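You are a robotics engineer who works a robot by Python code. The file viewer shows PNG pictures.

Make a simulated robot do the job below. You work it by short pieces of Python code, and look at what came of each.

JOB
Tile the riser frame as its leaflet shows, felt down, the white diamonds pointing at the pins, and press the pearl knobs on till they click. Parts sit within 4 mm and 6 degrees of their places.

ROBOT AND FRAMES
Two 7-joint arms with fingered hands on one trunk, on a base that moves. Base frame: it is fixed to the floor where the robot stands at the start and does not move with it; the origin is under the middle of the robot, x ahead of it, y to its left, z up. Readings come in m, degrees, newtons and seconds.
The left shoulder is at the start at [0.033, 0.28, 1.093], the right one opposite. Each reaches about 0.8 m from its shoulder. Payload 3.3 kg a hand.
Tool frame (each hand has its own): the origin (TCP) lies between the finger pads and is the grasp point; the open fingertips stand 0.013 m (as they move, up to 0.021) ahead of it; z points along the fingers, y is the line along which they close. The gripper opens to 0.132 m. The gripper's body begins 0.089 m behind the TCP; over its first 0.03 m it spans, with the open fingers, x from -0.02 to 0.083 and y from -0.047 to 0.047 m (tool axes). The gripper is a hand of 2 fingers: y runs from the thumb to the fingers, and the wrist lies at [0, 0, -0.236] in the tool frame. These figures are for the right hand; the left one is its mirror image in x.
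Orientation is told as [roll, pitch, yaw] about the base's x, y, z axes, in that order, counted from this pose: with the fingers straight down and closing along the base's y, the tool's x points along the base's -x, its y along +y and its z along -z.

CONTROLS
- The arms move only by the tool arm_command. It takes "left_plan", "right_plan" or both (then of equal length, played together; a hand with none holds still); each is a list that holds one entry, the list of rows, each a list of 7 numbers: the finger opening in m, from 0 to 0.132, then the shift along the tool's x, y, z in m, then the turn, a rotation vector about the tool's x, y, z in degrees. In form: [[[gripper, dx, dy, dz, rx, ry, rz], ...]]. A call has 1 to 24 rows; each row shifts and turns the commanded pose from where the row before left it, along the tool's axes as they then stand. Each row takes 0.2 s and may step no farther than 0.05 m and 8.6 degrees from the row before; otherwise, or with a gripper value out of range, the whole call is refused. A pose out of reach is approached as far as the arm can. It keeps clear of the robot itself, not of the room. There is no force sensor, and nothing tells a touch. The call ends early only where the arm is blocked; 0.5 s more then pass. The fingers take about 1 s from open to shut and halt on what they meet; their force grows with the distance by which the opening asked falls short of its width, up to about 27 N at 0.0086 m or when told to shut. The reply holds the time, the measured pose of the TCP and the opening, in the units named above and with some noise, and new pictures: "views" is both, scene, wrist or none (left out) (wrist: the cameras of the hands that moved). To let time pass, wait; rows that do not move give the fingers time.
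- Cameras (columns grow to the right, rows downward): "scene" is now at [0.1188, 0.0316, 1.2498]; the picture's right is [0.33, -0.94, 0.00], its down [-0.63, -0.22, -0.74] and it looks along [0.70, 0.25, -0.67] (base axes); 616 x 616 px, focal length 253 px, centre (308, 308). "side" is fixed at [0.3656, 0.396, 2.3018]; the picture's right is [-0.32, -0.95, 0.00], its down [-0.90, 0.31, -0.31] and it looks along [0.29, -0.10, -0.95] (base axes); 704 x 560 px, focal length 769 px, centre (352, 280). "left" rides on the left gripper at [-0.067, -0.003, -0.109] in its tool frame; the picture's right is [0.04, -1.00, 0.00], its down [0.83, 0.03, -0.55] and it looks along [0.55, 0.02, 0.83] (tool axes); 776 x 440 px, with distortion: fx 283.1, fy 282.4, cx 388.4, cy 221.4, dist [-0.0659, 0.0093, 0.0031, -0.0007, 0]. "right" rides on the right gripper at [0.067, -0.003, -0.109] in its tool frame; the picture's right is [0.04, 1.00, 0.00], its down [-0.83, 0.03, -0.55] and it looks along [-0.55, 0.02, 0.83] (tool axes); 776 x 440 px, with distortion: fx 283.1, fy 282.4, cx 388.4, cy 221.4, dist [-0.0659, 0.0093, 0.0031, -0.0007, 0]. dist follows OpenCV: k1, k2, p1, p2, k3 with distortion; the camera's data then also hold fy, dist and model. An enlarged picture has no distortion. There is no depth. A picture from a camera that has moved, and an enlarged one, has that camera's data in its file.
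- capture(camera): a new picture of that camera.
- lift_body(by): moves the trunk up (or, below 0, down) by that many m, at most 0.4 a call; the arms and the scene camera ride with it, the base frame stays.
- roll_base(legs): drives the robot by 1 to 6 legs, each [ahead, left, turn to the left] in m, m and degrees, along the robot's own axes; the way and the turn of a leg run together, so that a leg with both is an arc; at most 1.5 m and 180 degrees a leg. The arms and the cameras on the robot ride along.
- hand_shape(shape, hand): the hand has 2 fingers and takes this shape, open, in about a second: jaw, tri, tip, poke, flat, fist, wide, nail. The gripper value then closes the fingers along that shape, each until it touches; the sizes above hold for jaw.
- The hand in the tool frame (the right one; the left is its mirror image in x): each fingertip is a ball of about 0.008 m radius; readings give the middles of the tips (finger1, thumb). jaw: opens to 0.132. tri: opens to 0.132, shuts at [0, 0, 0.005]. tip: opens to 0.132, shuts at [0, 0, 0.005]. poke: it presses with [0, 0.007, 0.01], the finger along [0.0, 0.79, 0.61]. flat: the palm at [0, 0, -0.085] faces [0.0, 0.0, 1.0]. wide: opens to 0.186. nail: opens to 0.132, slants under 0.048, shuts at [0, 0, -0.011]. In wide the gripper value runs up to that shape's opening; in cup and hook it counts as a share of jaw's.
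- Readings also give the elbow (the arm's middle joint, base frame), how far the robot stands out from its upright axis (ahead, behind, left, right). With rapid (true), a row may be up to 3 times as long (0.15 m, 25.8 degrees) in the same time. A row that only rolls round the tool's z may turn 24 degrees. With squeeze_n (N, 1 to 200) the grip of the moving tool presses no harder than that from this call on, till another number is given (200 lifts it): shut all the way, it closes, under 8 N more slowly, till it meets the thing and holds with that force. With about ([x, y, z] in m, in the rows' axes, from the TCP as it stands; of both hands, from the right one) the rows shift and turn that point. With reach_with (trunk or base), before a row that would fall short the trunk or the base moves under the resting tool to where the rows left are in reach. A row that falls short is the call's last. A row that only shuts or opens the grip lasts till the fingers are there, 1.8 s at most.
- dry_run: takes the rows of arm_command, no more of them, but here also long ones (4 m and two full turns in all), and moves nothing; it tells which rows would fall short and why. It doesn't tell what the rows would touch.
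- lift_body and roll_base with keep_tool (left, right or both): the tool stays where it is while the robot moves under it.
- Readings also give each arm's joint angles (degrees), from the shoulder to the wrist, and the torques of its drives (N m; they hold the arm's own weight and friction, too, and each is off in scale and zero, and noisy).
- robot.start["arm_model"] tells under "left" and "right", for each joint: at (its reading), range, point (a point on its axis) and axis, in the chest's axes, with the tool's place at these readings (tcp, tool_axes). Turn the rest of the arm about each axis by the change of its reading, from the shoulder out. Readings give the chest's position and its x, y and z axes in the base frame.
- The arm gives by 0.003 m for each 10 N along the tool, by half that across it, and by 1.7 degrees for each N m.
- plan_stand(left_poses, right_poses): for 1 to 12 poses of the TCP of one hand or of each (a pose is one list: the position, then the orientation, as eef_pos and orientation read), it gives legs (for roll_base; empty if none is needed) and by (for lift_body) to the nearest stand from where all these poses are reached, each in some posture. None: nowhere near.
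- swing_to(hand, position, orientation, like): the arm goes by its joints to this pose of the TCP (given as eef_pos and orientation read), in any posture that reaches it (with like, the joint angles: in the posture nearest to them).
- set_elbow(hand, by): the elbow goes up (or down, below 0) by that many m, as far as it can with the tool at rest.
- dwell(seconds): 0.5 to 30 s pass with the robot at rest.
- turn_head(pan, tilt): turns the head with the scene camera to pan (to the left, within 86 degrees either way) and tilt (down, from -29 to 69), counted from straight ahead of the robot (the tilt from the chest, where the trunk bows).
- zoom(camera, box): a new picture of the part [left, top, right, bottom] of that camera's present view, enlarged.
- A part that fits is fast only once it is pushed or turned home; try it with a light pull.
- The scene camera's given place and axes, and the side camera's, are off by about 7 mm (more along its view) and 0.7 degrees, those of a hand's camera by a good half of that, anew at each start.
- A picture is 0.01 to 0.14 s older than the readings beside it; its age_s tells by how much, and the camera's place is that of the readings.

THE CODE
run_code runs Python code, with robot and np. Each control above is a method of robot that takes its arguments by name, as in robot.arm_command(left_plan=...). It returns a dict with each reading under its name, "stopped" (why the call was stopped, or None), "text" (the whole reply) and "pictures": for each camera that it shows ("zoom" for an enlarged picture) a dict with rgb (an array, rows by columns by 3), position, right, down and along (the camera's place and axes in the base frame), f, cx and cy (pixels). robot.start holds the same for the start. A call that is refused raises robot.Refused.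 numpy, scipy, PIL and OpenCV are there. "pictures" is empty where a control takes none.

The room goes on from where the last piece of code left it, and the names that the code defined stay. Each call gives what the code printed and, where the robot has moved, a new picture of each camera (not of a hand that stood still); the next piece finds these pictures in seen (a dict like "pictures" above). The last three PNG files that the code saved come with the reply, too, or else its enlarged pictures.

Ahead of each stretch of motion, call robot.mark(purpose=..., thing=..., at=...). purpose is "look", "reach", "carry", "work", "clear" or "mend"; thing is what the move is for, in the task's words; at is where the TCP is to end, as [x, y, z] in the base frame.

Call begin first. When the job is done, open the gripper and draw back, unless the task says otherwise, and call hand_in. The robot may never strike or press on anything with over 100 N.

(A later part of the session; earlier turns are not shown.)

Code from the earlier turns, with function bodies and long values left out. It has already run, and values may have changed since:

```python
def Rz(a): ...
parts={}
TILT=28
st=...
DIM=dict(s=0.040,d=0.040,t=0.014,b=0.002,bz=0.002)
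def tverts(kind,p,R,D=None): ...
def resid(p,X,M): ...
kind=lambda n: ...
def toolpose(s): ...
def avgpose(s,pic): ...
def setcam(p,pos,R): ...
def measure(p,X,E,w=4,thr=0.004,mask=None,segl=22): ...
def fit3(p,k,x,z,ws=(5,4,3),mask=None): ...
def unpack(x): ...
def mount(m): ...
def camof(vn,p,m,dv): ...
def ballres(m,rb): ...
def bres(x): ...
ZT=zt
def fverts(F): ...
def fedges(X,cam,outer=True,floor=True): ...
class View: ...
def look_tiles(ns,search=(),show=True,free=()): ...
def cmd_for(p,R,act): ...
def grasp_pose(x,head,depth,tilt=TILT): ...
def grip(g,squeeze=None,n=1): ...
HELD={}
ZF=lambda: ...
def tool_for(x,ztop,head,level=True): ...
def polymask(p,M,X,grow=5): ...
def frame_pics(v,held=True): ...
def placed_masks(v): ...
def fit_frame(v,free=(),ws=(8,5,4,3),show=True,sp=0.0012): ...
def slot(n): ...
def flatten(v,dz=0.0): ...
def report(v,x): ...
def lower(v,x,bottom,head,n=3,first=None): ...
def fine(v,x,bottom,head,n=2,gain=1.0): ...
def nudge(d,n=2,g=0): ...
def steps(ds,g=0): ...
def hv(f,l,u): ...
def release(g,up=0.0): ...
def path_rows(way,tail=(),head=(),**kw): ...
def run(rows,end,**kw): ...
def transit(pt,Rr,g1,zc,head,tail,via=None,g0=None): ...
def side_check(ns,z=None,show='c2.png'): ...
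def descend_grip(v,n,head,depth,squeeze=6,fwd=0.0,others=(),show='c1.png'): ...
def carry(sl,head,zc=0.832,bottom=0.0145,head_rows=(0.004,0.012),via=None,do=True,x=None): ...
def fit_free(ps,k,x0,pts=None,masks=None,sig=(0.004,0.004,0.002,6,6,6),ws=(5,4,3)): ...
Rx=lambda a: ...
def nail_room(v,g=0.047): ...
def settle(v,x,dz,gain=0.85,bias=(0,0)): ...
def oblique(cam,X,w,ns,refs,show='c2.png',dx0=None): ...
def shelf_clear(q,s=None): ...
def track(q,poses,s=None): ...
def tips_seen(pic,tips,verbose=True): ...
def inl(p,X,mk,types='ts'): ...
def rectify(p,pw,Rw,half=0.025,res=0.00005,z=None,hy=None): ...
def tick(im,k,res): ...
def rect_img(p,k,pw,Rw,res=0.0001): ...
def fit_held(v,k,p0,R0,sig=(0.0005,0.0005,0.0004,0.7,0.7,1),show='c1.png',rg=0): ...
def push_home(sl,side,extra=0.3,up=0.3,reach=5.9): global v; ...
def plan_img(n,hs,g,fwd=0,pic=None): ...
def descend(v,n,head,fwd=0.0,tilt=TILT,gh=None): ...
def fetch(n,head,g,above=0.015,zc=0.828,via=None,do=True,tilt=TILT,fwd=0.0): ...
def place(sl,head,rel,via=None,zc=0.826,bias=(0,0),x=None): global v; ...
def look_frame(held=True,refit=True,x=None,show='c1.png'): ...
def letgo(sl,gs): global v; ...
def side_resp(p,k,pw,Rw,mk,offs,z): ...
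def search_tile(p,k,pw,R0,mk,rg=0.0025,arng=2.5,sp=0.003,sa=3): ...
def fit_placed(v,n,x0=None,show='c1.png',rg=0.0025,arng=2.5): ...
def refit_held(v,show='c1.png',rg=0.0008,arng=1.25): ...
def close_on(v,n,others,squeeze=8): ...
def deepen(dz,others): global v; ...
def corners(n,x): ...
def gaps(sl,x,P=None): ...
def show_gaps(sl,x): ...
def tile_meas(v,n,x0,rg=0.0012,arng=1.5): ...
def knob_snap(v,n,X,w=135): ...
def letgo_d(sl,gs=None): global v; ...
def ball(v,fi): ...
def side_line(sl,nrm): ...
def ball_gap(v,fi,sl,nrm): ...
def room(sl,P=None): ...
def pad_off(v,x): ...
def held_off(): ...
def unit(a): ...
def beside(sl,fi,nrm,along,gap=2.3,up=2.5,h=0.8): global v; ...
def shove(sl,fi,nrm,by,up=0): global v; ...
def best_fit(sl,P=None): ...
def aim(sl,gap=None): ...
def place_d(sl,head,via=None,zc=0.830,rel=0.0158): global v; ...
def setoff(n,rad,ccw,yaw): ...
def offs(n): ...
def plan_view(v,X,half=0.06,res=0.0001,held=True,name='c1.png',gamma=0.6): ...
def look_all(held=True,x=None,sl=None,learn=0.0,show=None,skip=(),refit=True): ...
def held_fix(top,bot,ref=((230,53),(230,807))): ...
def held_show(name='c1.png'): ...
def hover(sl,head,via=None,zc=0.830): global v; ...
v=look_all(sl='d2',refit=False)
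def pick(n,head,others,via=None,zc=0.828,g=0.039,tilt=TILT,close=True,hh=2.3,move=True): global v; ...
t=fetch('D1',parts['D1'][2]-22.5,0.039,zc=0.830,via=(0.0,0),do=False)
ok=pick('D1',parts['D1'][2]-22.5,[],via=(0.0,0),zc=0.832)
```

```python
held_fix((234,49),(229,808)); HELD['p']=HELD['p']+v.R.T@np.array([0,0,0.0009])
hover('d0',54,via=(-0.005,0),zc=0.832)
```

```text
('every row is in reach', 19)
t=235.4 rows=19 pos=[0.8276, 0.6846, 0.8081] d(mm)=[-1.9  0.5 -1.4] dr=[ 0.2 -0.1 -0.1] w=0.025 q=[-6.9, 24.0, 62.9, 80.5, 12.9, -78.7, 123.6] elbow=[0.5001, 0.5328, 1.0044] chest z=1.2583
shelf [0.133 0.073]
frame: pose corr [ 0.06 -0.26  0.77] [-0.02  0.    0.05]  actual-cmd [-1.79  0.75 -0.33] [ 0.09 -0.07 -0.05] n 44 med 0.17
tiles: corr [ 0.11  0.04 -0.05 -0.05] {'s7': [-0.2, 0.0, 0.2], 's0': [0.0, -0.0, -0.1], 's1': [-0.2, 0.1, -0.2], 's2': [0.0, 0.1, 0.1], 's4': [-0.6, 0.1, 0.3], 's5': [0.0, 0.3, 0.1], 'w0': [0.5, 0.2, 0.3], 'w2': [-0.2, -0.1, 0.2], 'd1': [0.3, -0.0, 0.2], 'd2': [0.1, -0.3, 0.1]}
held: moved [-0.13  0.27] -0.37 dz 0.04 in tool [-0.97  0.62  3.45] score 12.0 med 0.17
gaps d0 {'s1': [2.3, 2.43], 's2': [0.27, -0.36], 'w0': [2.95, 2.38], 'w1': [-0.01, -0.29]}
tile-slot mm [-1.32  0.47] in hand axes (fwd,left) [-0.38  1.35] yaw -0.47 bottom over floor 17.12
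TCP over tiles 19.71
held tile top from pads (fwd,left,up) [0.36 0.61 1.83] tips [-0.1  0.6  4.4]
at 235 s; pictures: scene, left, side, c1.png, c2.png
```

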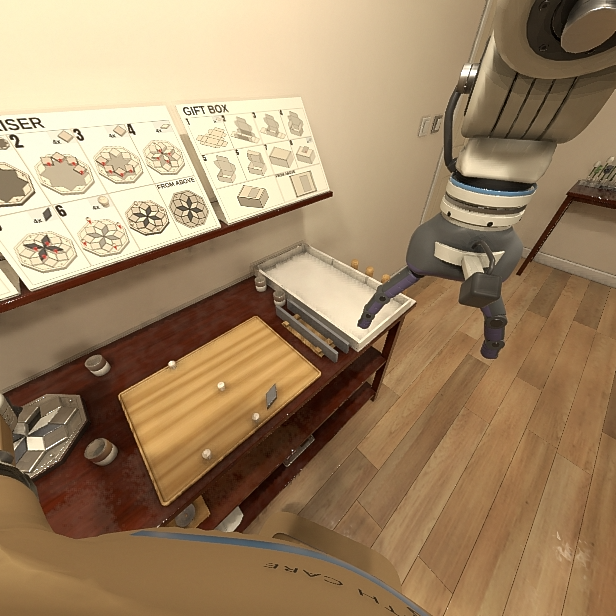

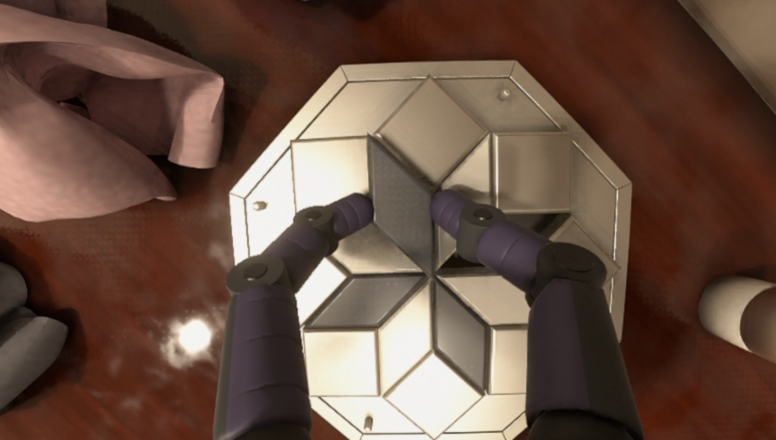

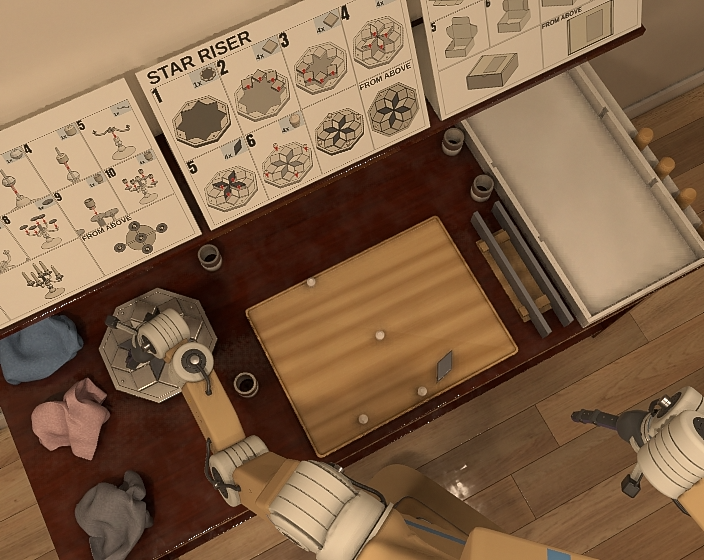

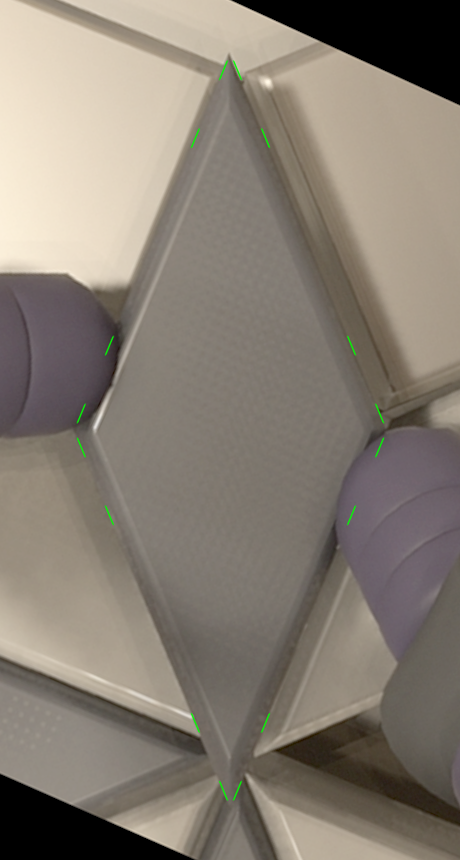

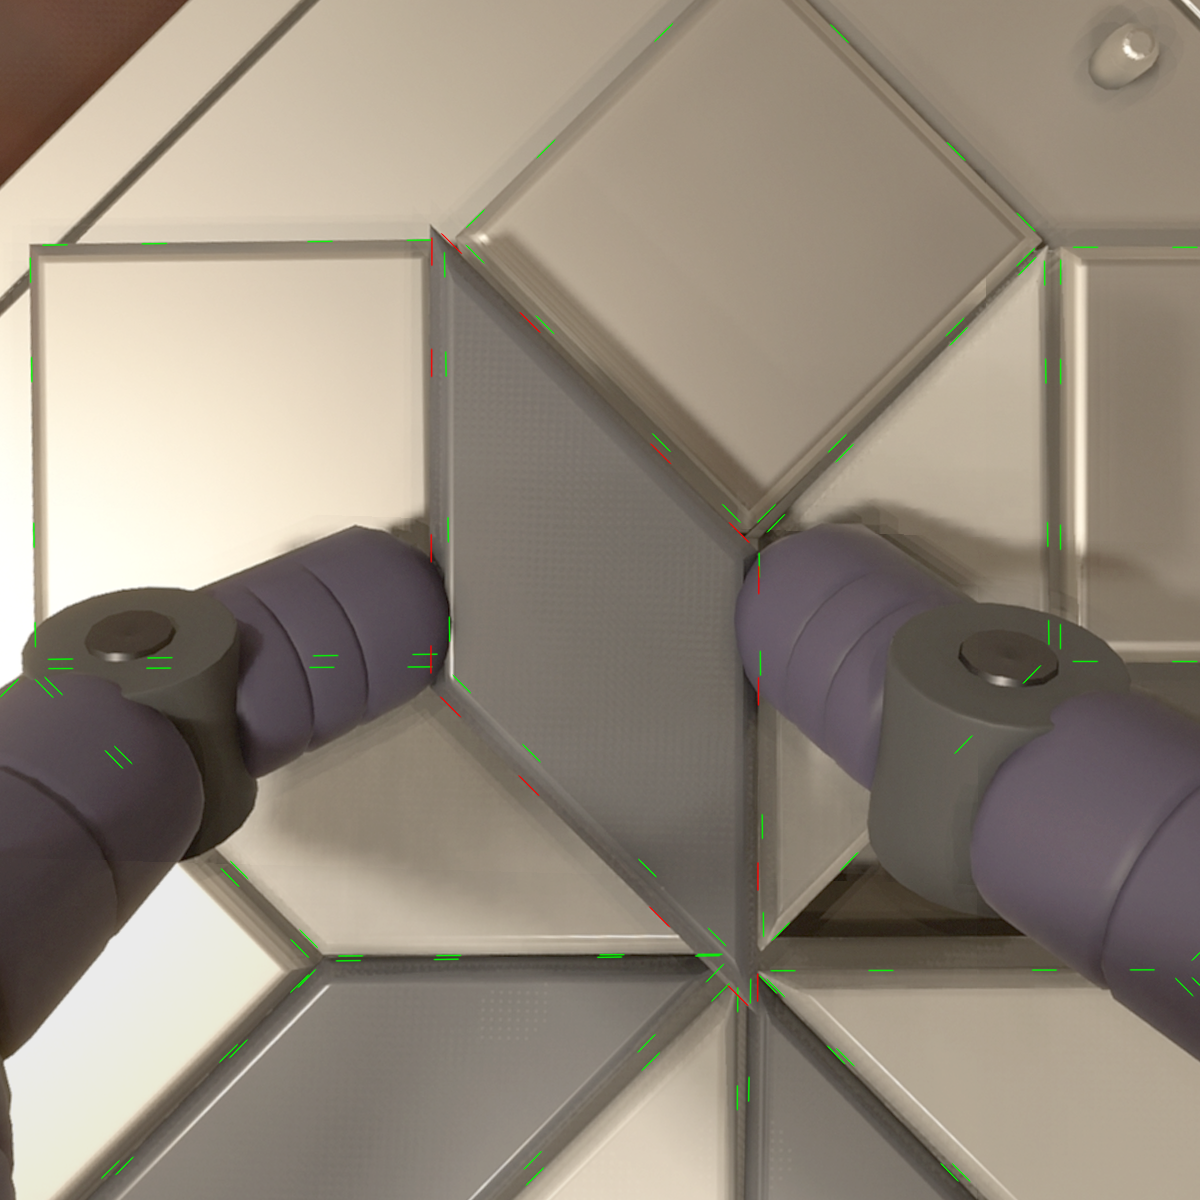

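```python
settle(v,aim('d0'),ZF()+DIM['t']+0.0158-v.p[2],gain=0.8,bias=(0,-0.3)); v=look_all(sl='d0',refit=False)
```

```text
ask [ 1.3  -0.55] -3.91 0.47
t=236.2 rows=3 pos=[0.8301, 0.6843, 0.804] d(mm)=[-0.7  0.8 -1.6] dr=[ 0.3  0.  -0.2] w=0.025 q=[-6.6, 24.5, 62.2, 79.1, 13.4, -78.1, 124.1] elbow=[0.503, 0.5302, 1.0023] chest z=1.2583
frame: pose corr [-0.37 -0.1   1.34] [-0.02  0.    0.13]  actual-cmd [-1.22  0.79 -0.05] [ 0.2   0.02 -0.05] n 44 med 0.24
tiles: corr [ 0.07  0.13 -0.15 -0.03] {'s7': [-0.2, 0.2, -0.2], 's0': [0.0, 0.0, 0.0], 's1': [-0.1, 0.0, -0.2], 's2': [0.0, 0.1, -0.2], 's5': [0.1, 0.4, -0.1], 'w0': [0.4, 0.2, 0.1], 'w3': [0.2, -0.3, -0.0], 'w2': [-0.2, -0.1, 0.3], 'd1': [0.2, -0.0, 0.7], 'd2': [-0.1, -0.4, 0.5]}
held: moved [-0.12 -0.16] 0.08 dz 0.01 in tool [-0.8   0.63  3.36] score 12.9 med 0.16
TCP over tiles 15.98
gaps d0 {'s1': [0.5, 0.98], 's2': [1.73, 1.44], 'w0': [0.89, 0.67], 'w1': [1.68, 1.75]}
tile-slot mm [0.52 0.04] in hand axes (fwd,left) [ 0.33 -0.4 ] yaw 0.02 bottom over floor 13.39
at 236 s; pictures: scene, left, side, c1.png
```

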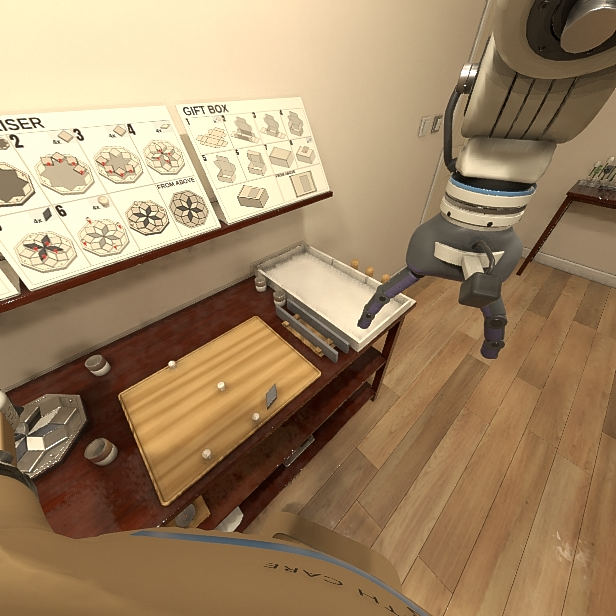

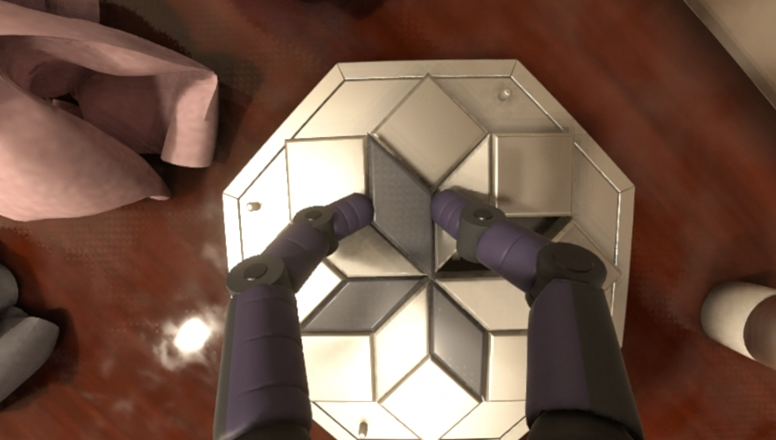

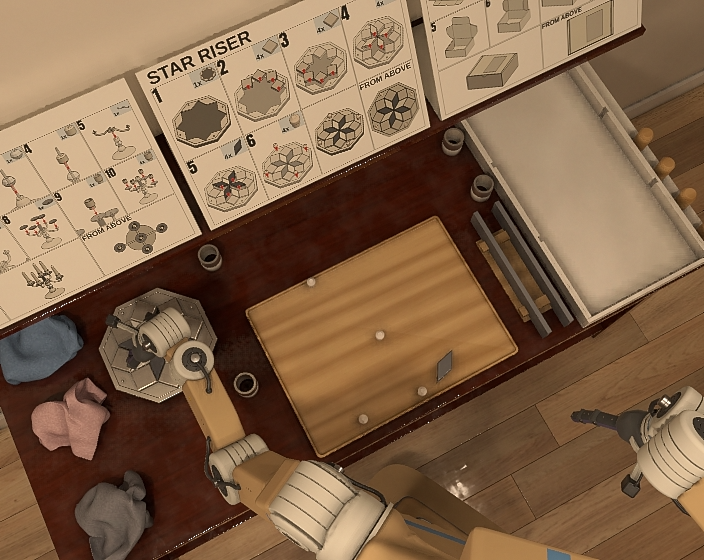

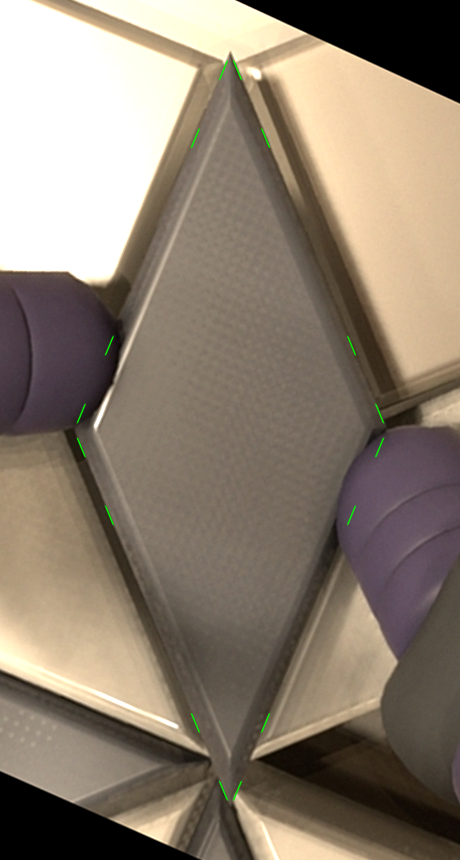

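```python
letgo_d('d0'); plan_view(v,slot('d0'),half=0.05,held=False,name='c2.png'); print('d3',room('d3'),best_fit('d3'))
```

```text
t=237.0 rows=3 pos=[0.8301, 0.6839, 0.804] d(mm)=[-0.7  0.4 -1.6] dr=[ 0.3 -0.  -0.2] w=0.0285 q=[-6.6, 24.4, 62.1, 79.1, 13.5, -78.0, 124.1] elbow=[0.503, 0.5302, 1.0023] chest z=1.2583
[[0.0006, 0.0224, 0.0049], [-0.0005, -0.0222, 0.0039]]
frame: pose corr [-0.4  -0.09  1.39] [-0.03  0.01  0.11]  actual-cmd [-1.19  0.36 -0.06] [ 0.24 -0.03 -0.07] n 44 med 0.22
tiles: corr [ 0.06  0.11 -0.22 -0.03] {'s7': [-0.3, 0.2, -0.4], 's0': [-0.0, -0.0, -0.2], 's1': [0.0, 0.0, 0.1], 's2': [-0.0, 0.0, -0.3], 's5': [0.1, 0.4, -0.1], 'w0': [0.4, 0.2, -0.3], 'w1': [-0.0, 0.1, 0.2], 'w3': [0.0, -0.0, 0.3], 'w2': [-0.2, -0.2, 0.3], 'd1': [0.0, -0.2, 0.5], 'd2': [-0.0, -0.0, -0.0]}
TCP over tiles 15.9
d0 off (radial,ccw) mm [-1.52 -0.29] yaw -0.32 seen [4, 6, 6, 6] score 13.3 med 0.18
moved on release (fwd,left) [-1.12 -0.05]
gaps d0 {'s1': [1.33, 1.16], 's2': [2.34, 1.4], 'w0': [1.4, 0.53], 'w1': [1.03, 0.44]}
d3 {'s0-w3': [2.06, 2.19], 's7-w0': [2.1, 2.57]} [ 0.26 -0.28  0.21  0.98]
at 237 s; pictures: scene, left, side, c1.png, c2.png
```

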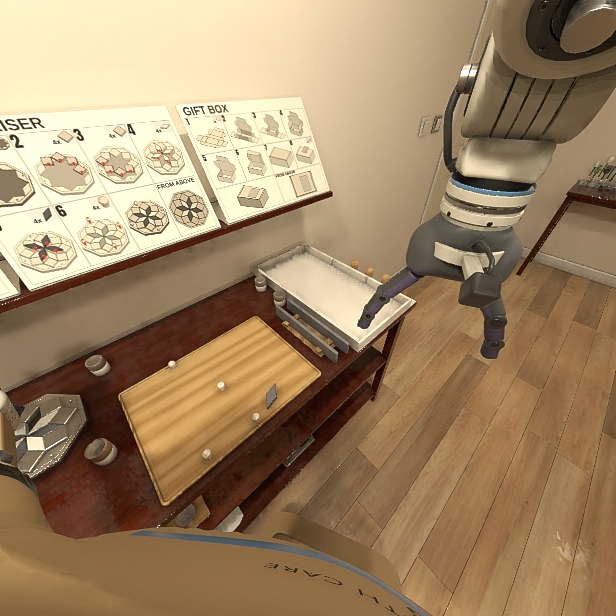

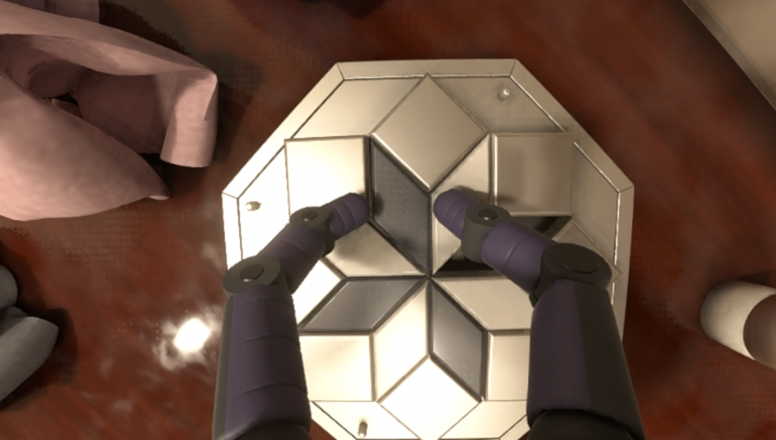

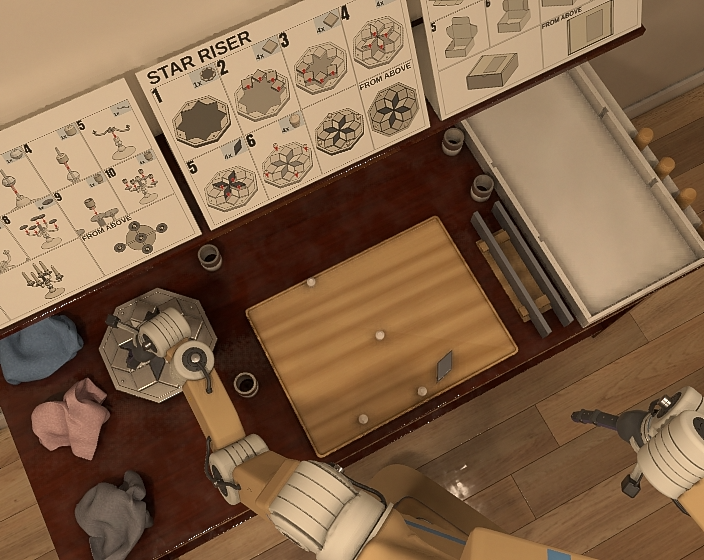

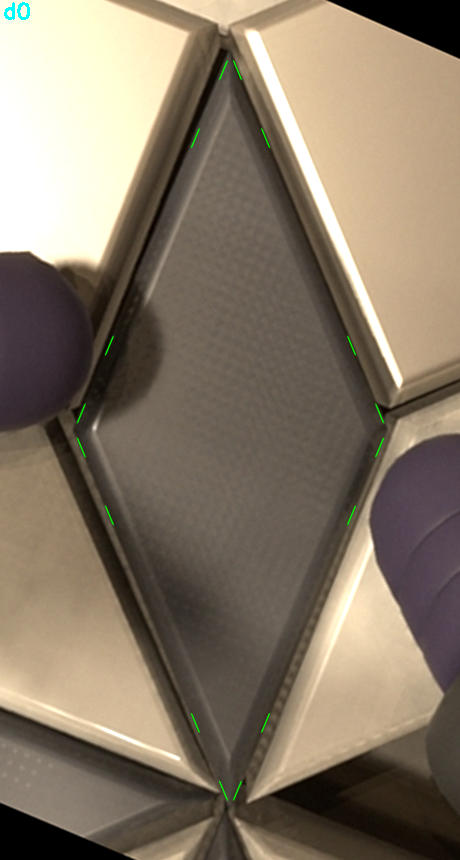

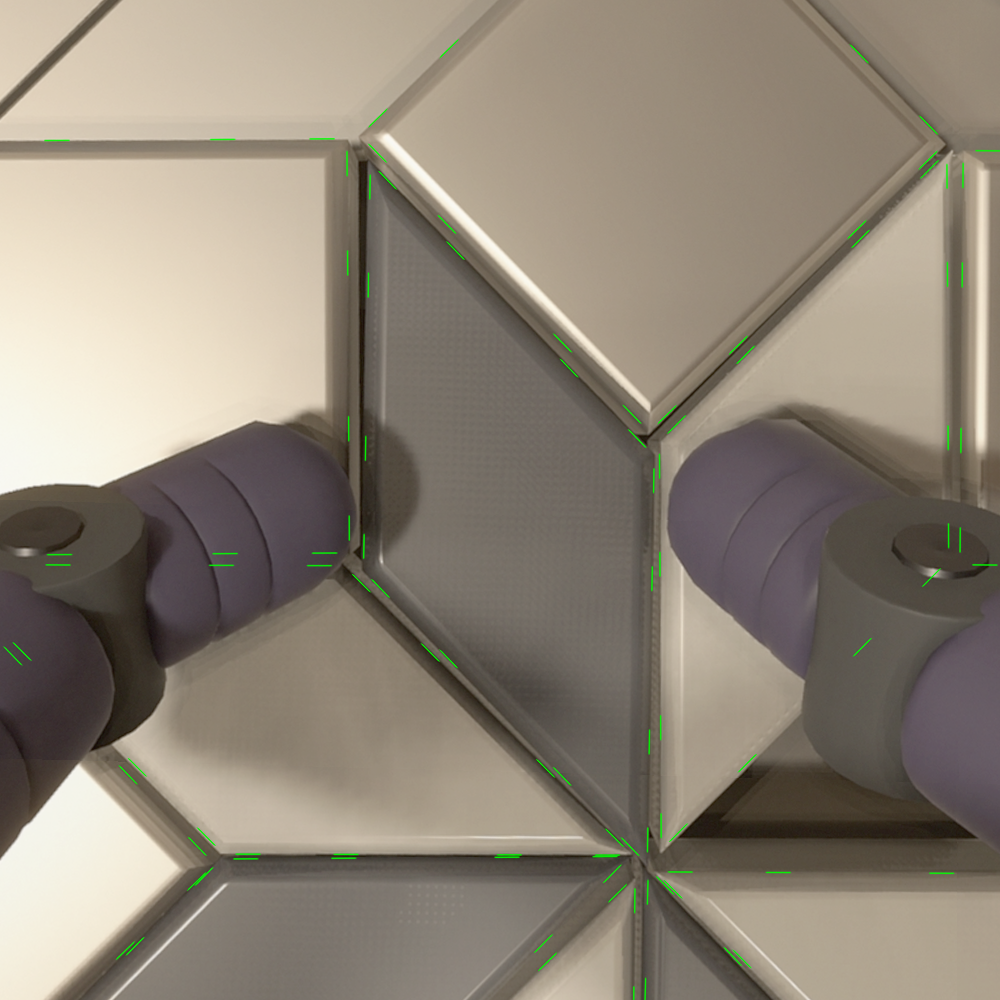

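```python
THING='fourth dark diamond'
t=fetch('D4',parts['D4'][2]+22.5,0.039,zc=0.832,via=(0.06,0),do=False); print(t)
if 'every row' in t[0]: ok=pick('D4',parts['D4'][2]+22.5,[],via=(0.06,0),zc=0.832); print(ok)
```

```text
('every row is in reach', 21)
t=241.5 rows=20 pos=[0.5916, 0.1144, 0.7944] d(mm)=[-2.9 -0.8 -1.5] dr=[0.1 0.4 0.1] w=0.0387 q=[17.2, 26.1, -54.7, 106.1, 18.8, -92.0, 157.0] elbow=[0.5416, 0.4227, 1.002] chest z=1.2581
pose corr [ 0.    0.   -1.17] [ 0. -0.  0.]  actual-cmd [-2.54 -0.05 -1.8 ] [0.05 0.36 0.02]
  D4 [  0.5956   0.1141 -44.5631] vs map [-0.42 -0.87 -0.36] n 56 med 0.28
t=242.3 rows=3 pos=[0.5942, 0.1167, 0.7817] d(mm)=[-1.9  1.7 -1.1] dr=[0.1 0.4 0.1] w=0.0387 q=[16.5, 25.8, -54.8, 103.7, 19.0, -89.5, 157.1] elbow=[0.5351, 0.421, 0.9997] chest z=1.2581
pose corr [-0.   -0.   -0.66] [ 0. -0. -0.]  actual-cmd [-2.36  1.96 -1.51] [0.14 0.37 0.06]
  D4 [  0.5957   0.1151 -44.5064] vs map [0.14 0.93 0.06] n 56 med 0.21
tile from pads fwd,left 0.37 -1.02 TCP over top 2.5
t=243.6 rows=1 pos=[0.5943, 0.1169, 0.7817] d(mm)=[-1.8  1.9 -1.1] dr=[0.1 0.4 0.1] w=0.025 q=[16.5, 25.8, -54.8, 103.7, 19.0, -89.5, 157.0] elbow=[0.5351, 0.421, 0.9997] chest z=1.2581
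[[-0.0001, 0.0203, 0.0046], [-0.0004, -0.0205, 0.0043]]
held: moved [0.15 1.08] 0.38 dz 0.12 in tool [-0.46 -0.19  3.85] score 12.3 med 0.19
TCP over top 3.2
held tile top from pads (fwd,left,up) [ 0.1  -0.19  1.23] tips [-0.2 -0.1  4.4]
True
at 244 s; pictures: scene, left, side, c0.png, c1.png
```

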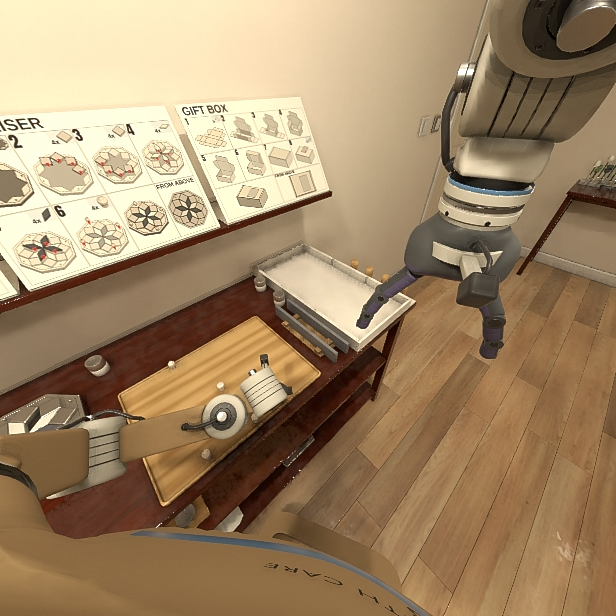

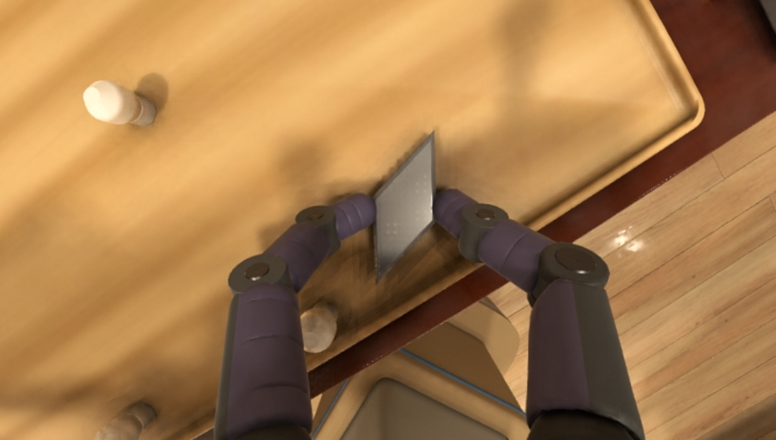

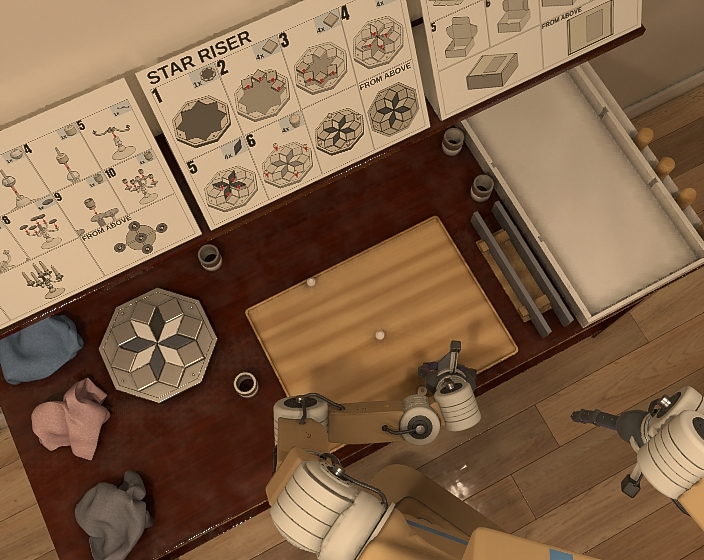

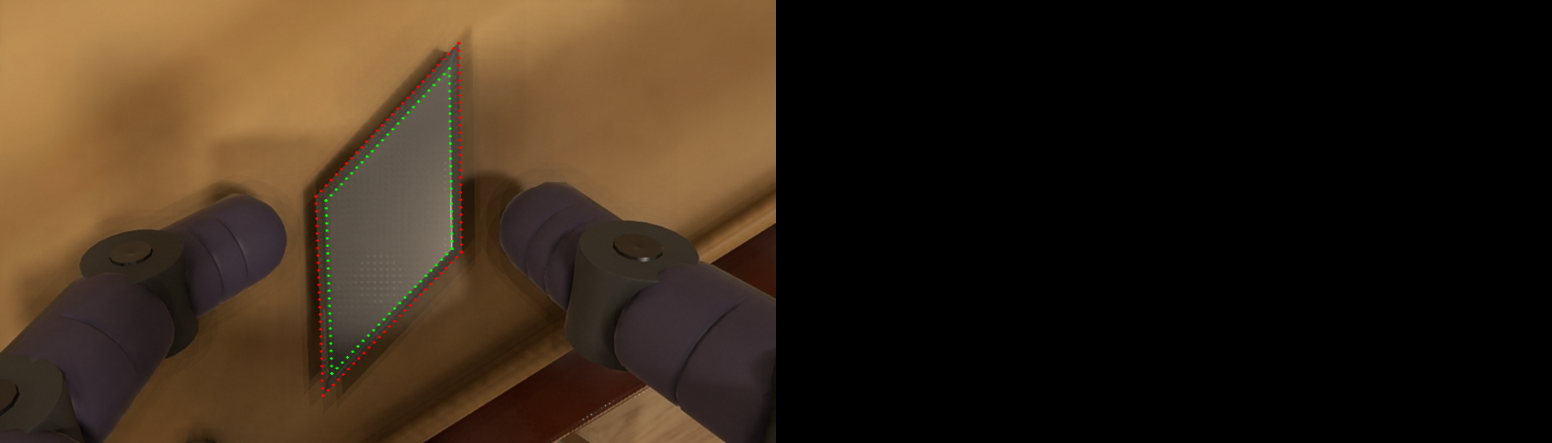

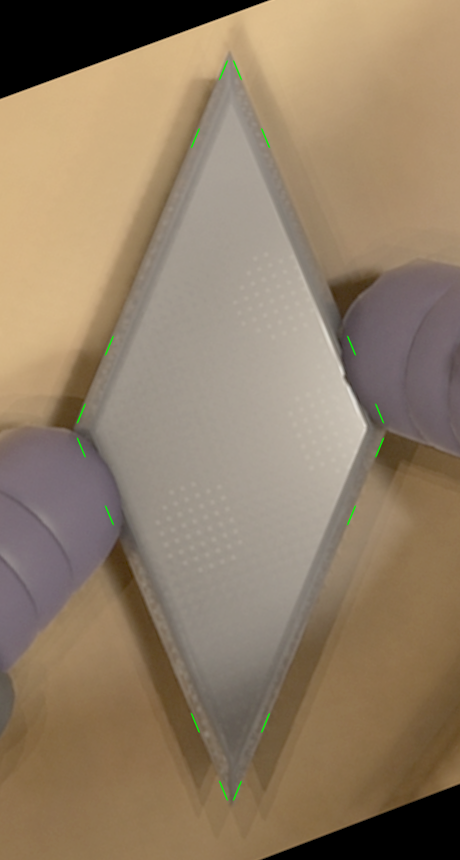

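```python
held_fix((230,50),(231,807)); HELD['p']=HELD['p']+v.R.T@np.array([0,0,0.0006]); v.p=v.p-[0,0,0.0006]
for n,X in (('K2',[0.697,0.219,0.781]),('K4',[0.563,0.177,0.781]),('K3',[0.547,0.305,0.781])): knob_snap(v,n,X)
hover('d3',9,via=(0.06,0),zc=0.832)
```

```text
('every row is in reach', 20)
t=248.2 rows=20 pos=[0.8571, 0.6401, 0.8095] d(mm)=[-0.6  0.7  0. ] dr=[0.2 0.  0.1] w=0.0248 q=[17.3, 19.4, 90.3, 81.2, 11.4, -75.8, 46.9] elbow=[0.5428, 0.4428, 1.0027] chest z=1.2583
shelf [0.134 0.068]
frame: pose corr [ 0.06 -0.12 -0.39] [-0.01  0.    0.1 ]  actual-cmd [-0.61  1.04 -0.48] [0.16 0.06 0.16] n 44 med 0.13
tiles: corr [ 0.24 -0.13 -0.22 -0.01] {'s7': [-0.1, -0.1, -0.2], 's0': [0.1, 0.1, 0.1], 's1': [-0.1, -0.0, 0.0], 's2': [0.1, -0.1, 0.0], 's4': [0.4, -0.0, -0.3], 's5': [0.2, -0.0, -0.3], 'w0': [0.8, 0.1, -0.0], 'w2': [-0.3, -0.3, 0.3], 'd1': [0.1, 0.2, -0.1], 'd2': [-0.1, 0.1, 0.3]}
held: moved [0.39 0.25] 0.07 dz 0.05 in tool [-1.21 -0.11  3.57] score 10.1 med 0.33
gaps d3 {'s7': [1.66, 1.78], 's0': [0.11, 0.26], 'w0': [1.01, 0.66], 'w3': [1.71, 1.74]}
tile-slot mm [0.51 0.58] in hand axes (fwd,left) [0.6  0.48] yaw 0.21 bottom over floor 16.8
TCP over tiles 19.4
held tile top from pads (fwd,left,up) [ 0.64 -0.12  1.83] tips [-0.2 -0.1  4.4]
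at 248 s; pictures: scene, left, side, c1.png, c2.png
```

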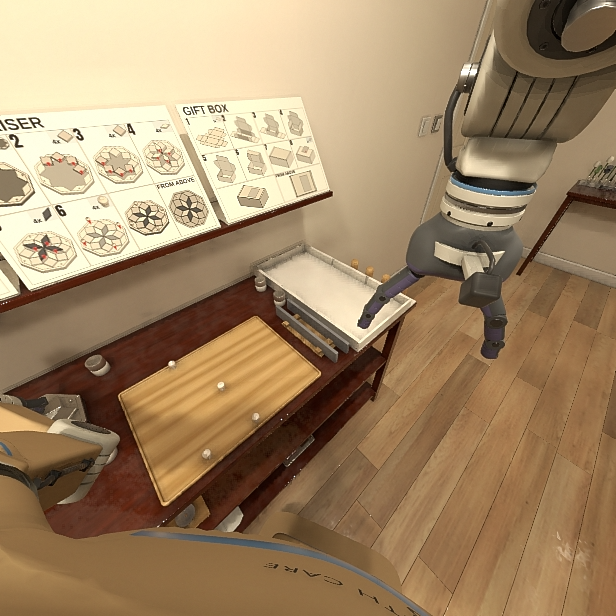

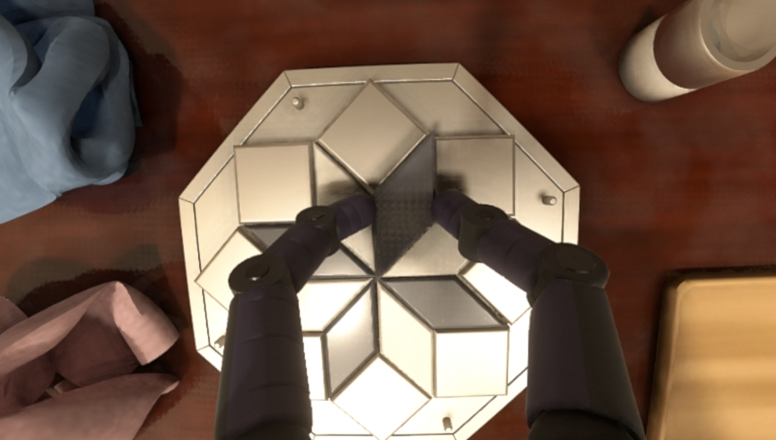

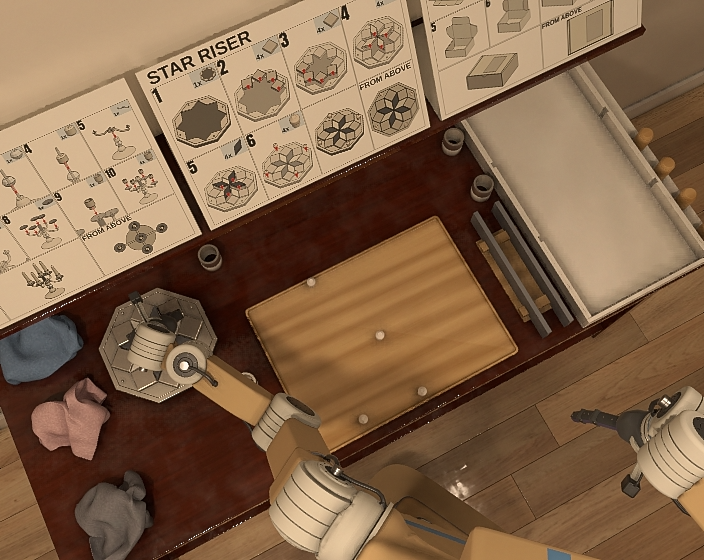

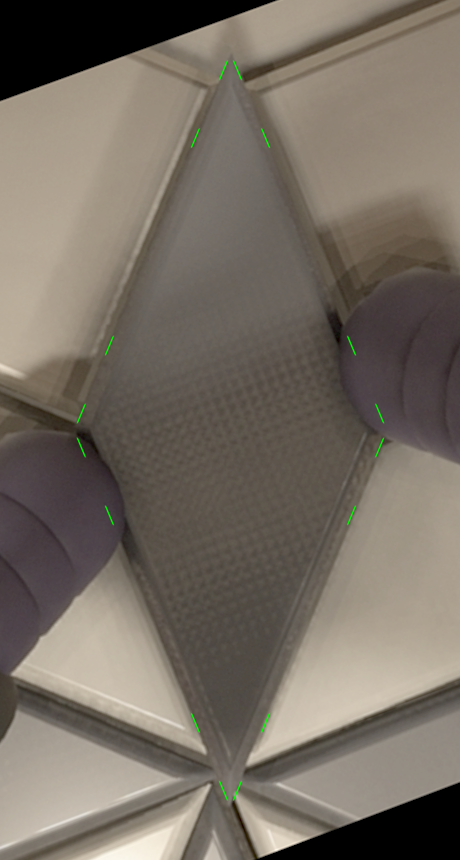

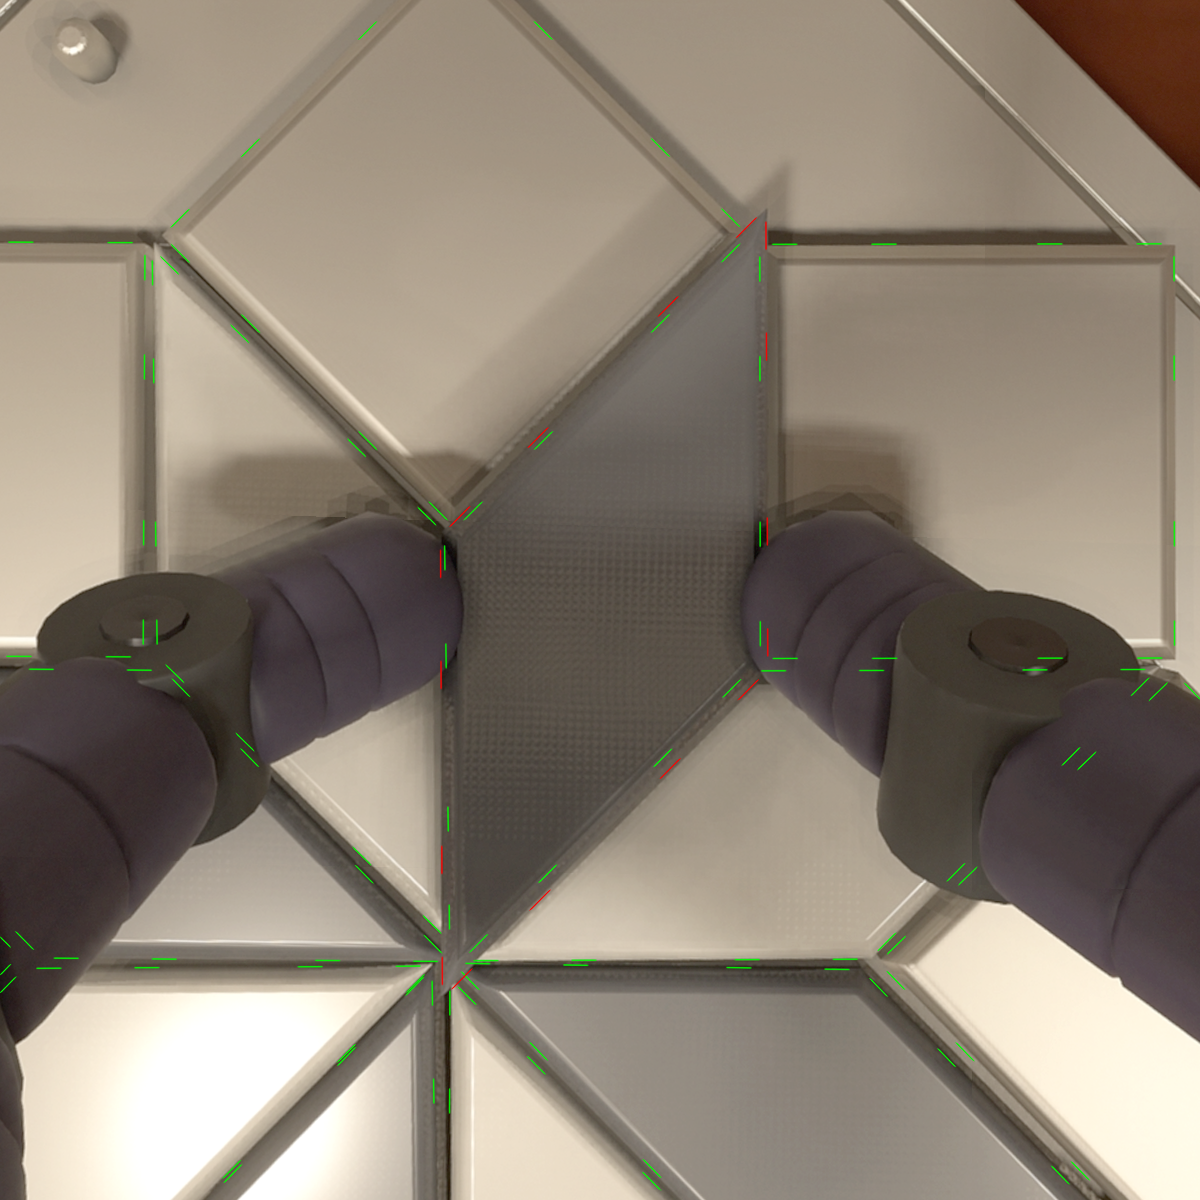

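```python
settle(v,aim('d3'),ZF()+DIM['t']+0.0159-v.p[2],gain=0.8,bias=(0.3,-0.15)); v=look_all(sl='d3',refit=False)
```

```text
ask [-0.09 -0.56] -3.5 0
t=248.9 rows=3 pos=[0.8554, 0.6399, 0.8048] d(mm)=[-2.2  1.1 -1.2] dr=[0.2 0.  0.1] w=0.0248 q=[17.4, 19.2, 90.6, 81.0, 11.3, -75.4, 46.8] elbow=[0.5442, 0.4427, 1.004] chest z=1.2583
frame: pose corr [ 1.2  -0.31  0.65] [-0.01  0.01  0.06]  actual-cmd [-1.44  0.91  0.11] [0.21 0.09 0.13] n 42 med 0.14
tiles: corr [ 0.21 -0.05 -0.25 -0.04] {'s7': [-0.1, 0.0, -0.2], 's0': [0.1, 0.0, -0.1], 's1': [-0.1, 0.0, -0.0], 's2': [0.2, -0.0, 0.0], 's4': [0.5, 0.1, -0.4], 's5': [0.3, 0.1, -0.2], 'w0': [0.6, 0.2, -0.1], 'w2': [-0.2, -0.2, 0.2], 'd1': [0.1, 0.4, -0.1], 'd2': [-0.1, -0.0, 0.6]}
held: moved [ 0.26 -0.09] -0.53 dz -0.01 in tool [-1.43 -0.24  3.68] score 9.8 med 0.2
TCP over tiles 16.46
gaps d3 {'s7': [1.23, 1.32], 's0': [1.19, 1.3], 'w0': [1.43, 1.04], 'w3': [0.7, 0.69]}
tile-slot mm [-0.45 -0.02] in hand axes (fwd,left) [-0.45  0.05] yaw 0.15 bottom over floor 13.86
at 249 s; pictures: scene, side, c1.png
```

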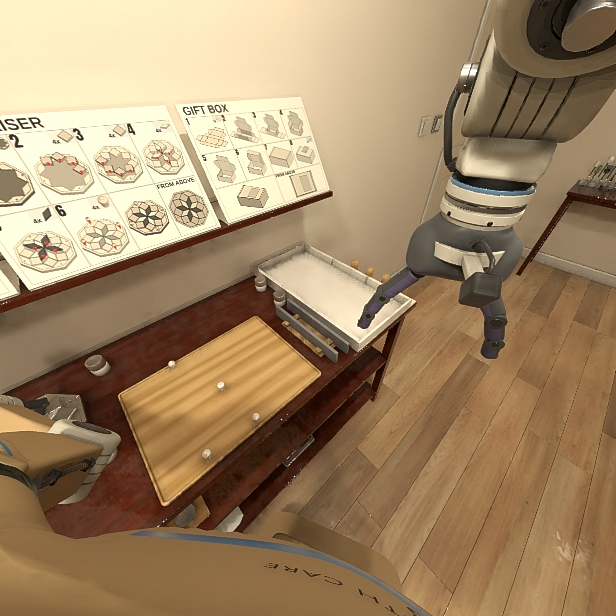

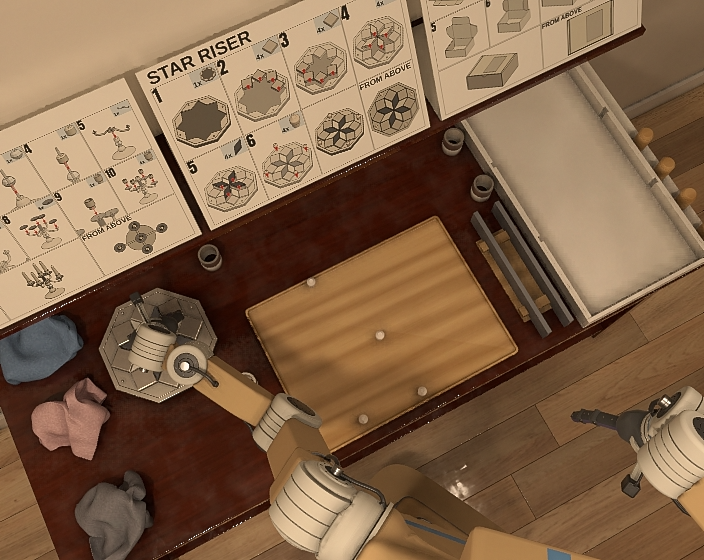

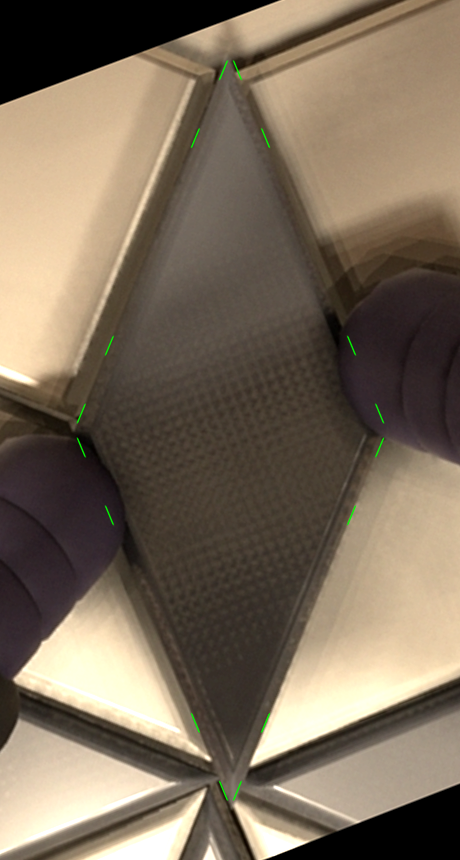

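```python
steps([hv(0.7,-0.1,-0.4),hv(0,0,0)]); v=look_all(sl='d3',refit=False)
```

```text
t=249.4 rows=2 pos=[0.8553, 0.64, 0.8043] d(mm)=[-3.   1.2 -1.3] dr=[0.2 0.  0.1] w=0.0248 q=[17.4, 19.3, 90.8, 80.7, 11.2, -75.1, 46.7] elbow=[0.5442, 0.4427, 1.004] chest z=1.2583
frame: pose corr [ 0.75 -0.22  0.56] [-0.    0.01  0.09]  actual-cmd [-1.59  1.41 -0.28] [0.2  0.07 0.13] n 43 med 0.14
tiles: corr [ 0.19 -0.05 -0.27 -0.05] {'s7': [-0.1, 0.0, -0.0], 's0': [0.1, 0.1, -0.0], 's1': [-0.1, 0.0, -0.1], 's2': [0.2, 0.0, -0.0], 's4': [0.4, 0.1, -0.2], 's5': [0.3, -0.3, -0.2], 'w0': [0.6, -0.1, 0.8], 'w2': [-0.2, -0.2, 0.3], 'd1': [0.2, 0.4, -0.1], 'd2': [-0.1, 0.0, 0.6]}
held: moved [0.42 0.05] -0.11 dz 0.1 in tool [-1.58 -0.14  3.76] score 9.5 med 0.3
TCP over tiles 15.65
gaps d3 {'s7': [1.65, 1.73], 's0': [0.46, 0.57], 'w0': [1.02, 0.63], 'w3': [1.43, 1.42]}
tile-slot mm [0.09 0.49] in hand axes (fwd,left) [0.17 0.47] yaw 0.15 bottom over floor 13.04
at 249 s; pictures: scene, side, c1.png
```

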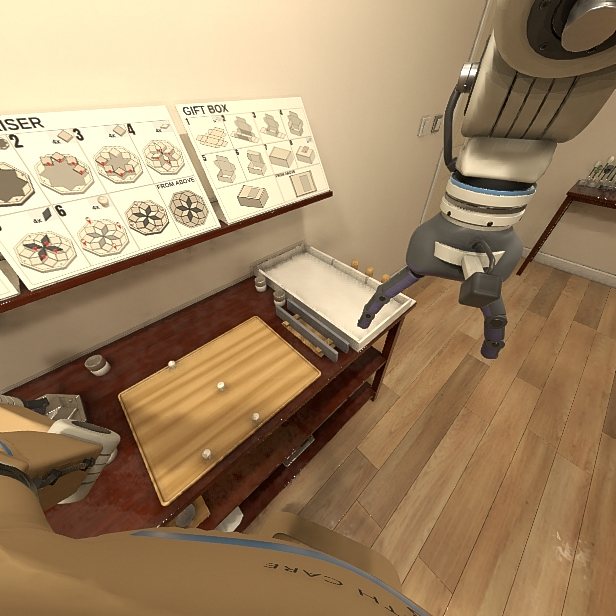

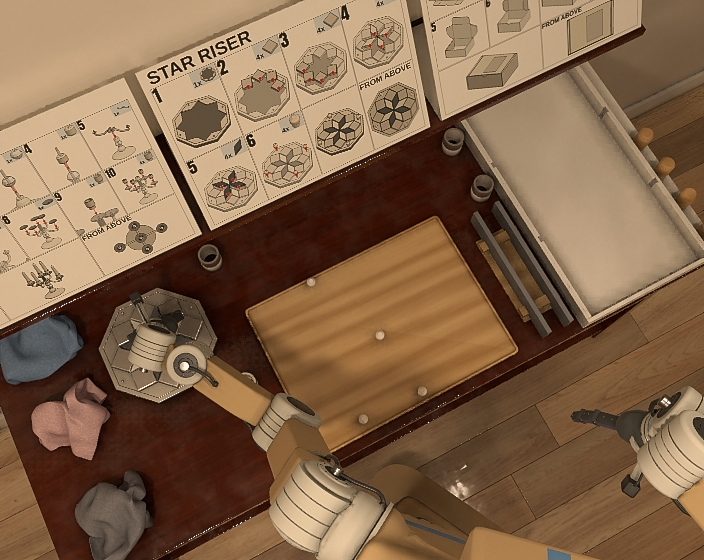

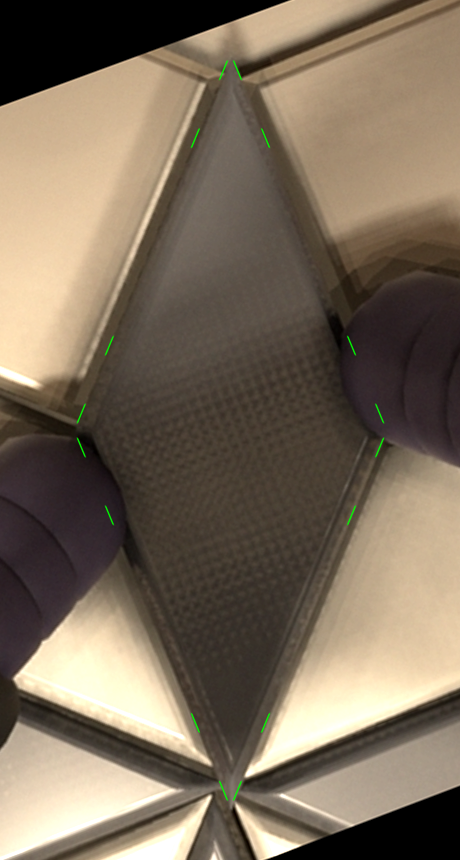

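```python
letgo_d('d3'); plan_view(v,slot('d3'),half=0.05,held=False,name='c2.png')
```

```text
t=250.4 rows=3 pos=[0.8552, 0.64, 0.8045] d(mm)=[-3.1  1.2 -1.1] dr=[0.2 0.  0.1] w=0.0297 q=[17.4, 19.3, 90.7, 80.7, 11.2, -75.2, 46.7] elbow=[0.5442, 0.4427, 1.004] chest z=1.2583
[[-0.0008, 0.0216, 0.0054], [0.0002, -0.0229, 0.0048]]
frame: pose corr [ 0.73 -0.28  0.5 ] [-0.    0.01  0.09]  actual-cmd [-1.72  1.33 -0.14] [0.19 0.07 0.14] n 42 med 0.14
tiles: corr [ 0.18 -0.12 -0.28 -0.06] {'s7': [-0.1, -0.1, -0.3], 's0': [0.1, 0.1, -0.0], 's1': [-0.1, -0.0, -0.0], 's2': [0.2, -0.1, 0.1], 's4': [0.5, 0.1, -0.4], 's5': [0.3, -0.4, -0.0], 'w0': [0.7, 0.1, 0.2], 'w3': [-0.2, 0.4, 0.4], 'w2': [-0.2, -0.2, 0.2], 'd1': [0.1, 0.3, -0.1], 'd2': [-0.1, -0.0, 0.6]}
TCP over tiles 15.78
d3 off (radial,ccw) mm [0.54 0.28] yaw 0.45 seen [6, 4, 6, 5] score 11.9 med 0.29
moved on release (fwd,left) [ 0.24 -0.07]
gaps d3 {'s7': [1.57, 1.72], 's0': [0.29, 0.46], 'w0': [1.08, 0.76], 'w3': [1.49, 1.54]}
at 250 s; pictures: scene, left, side, c1.png, c2.png
```

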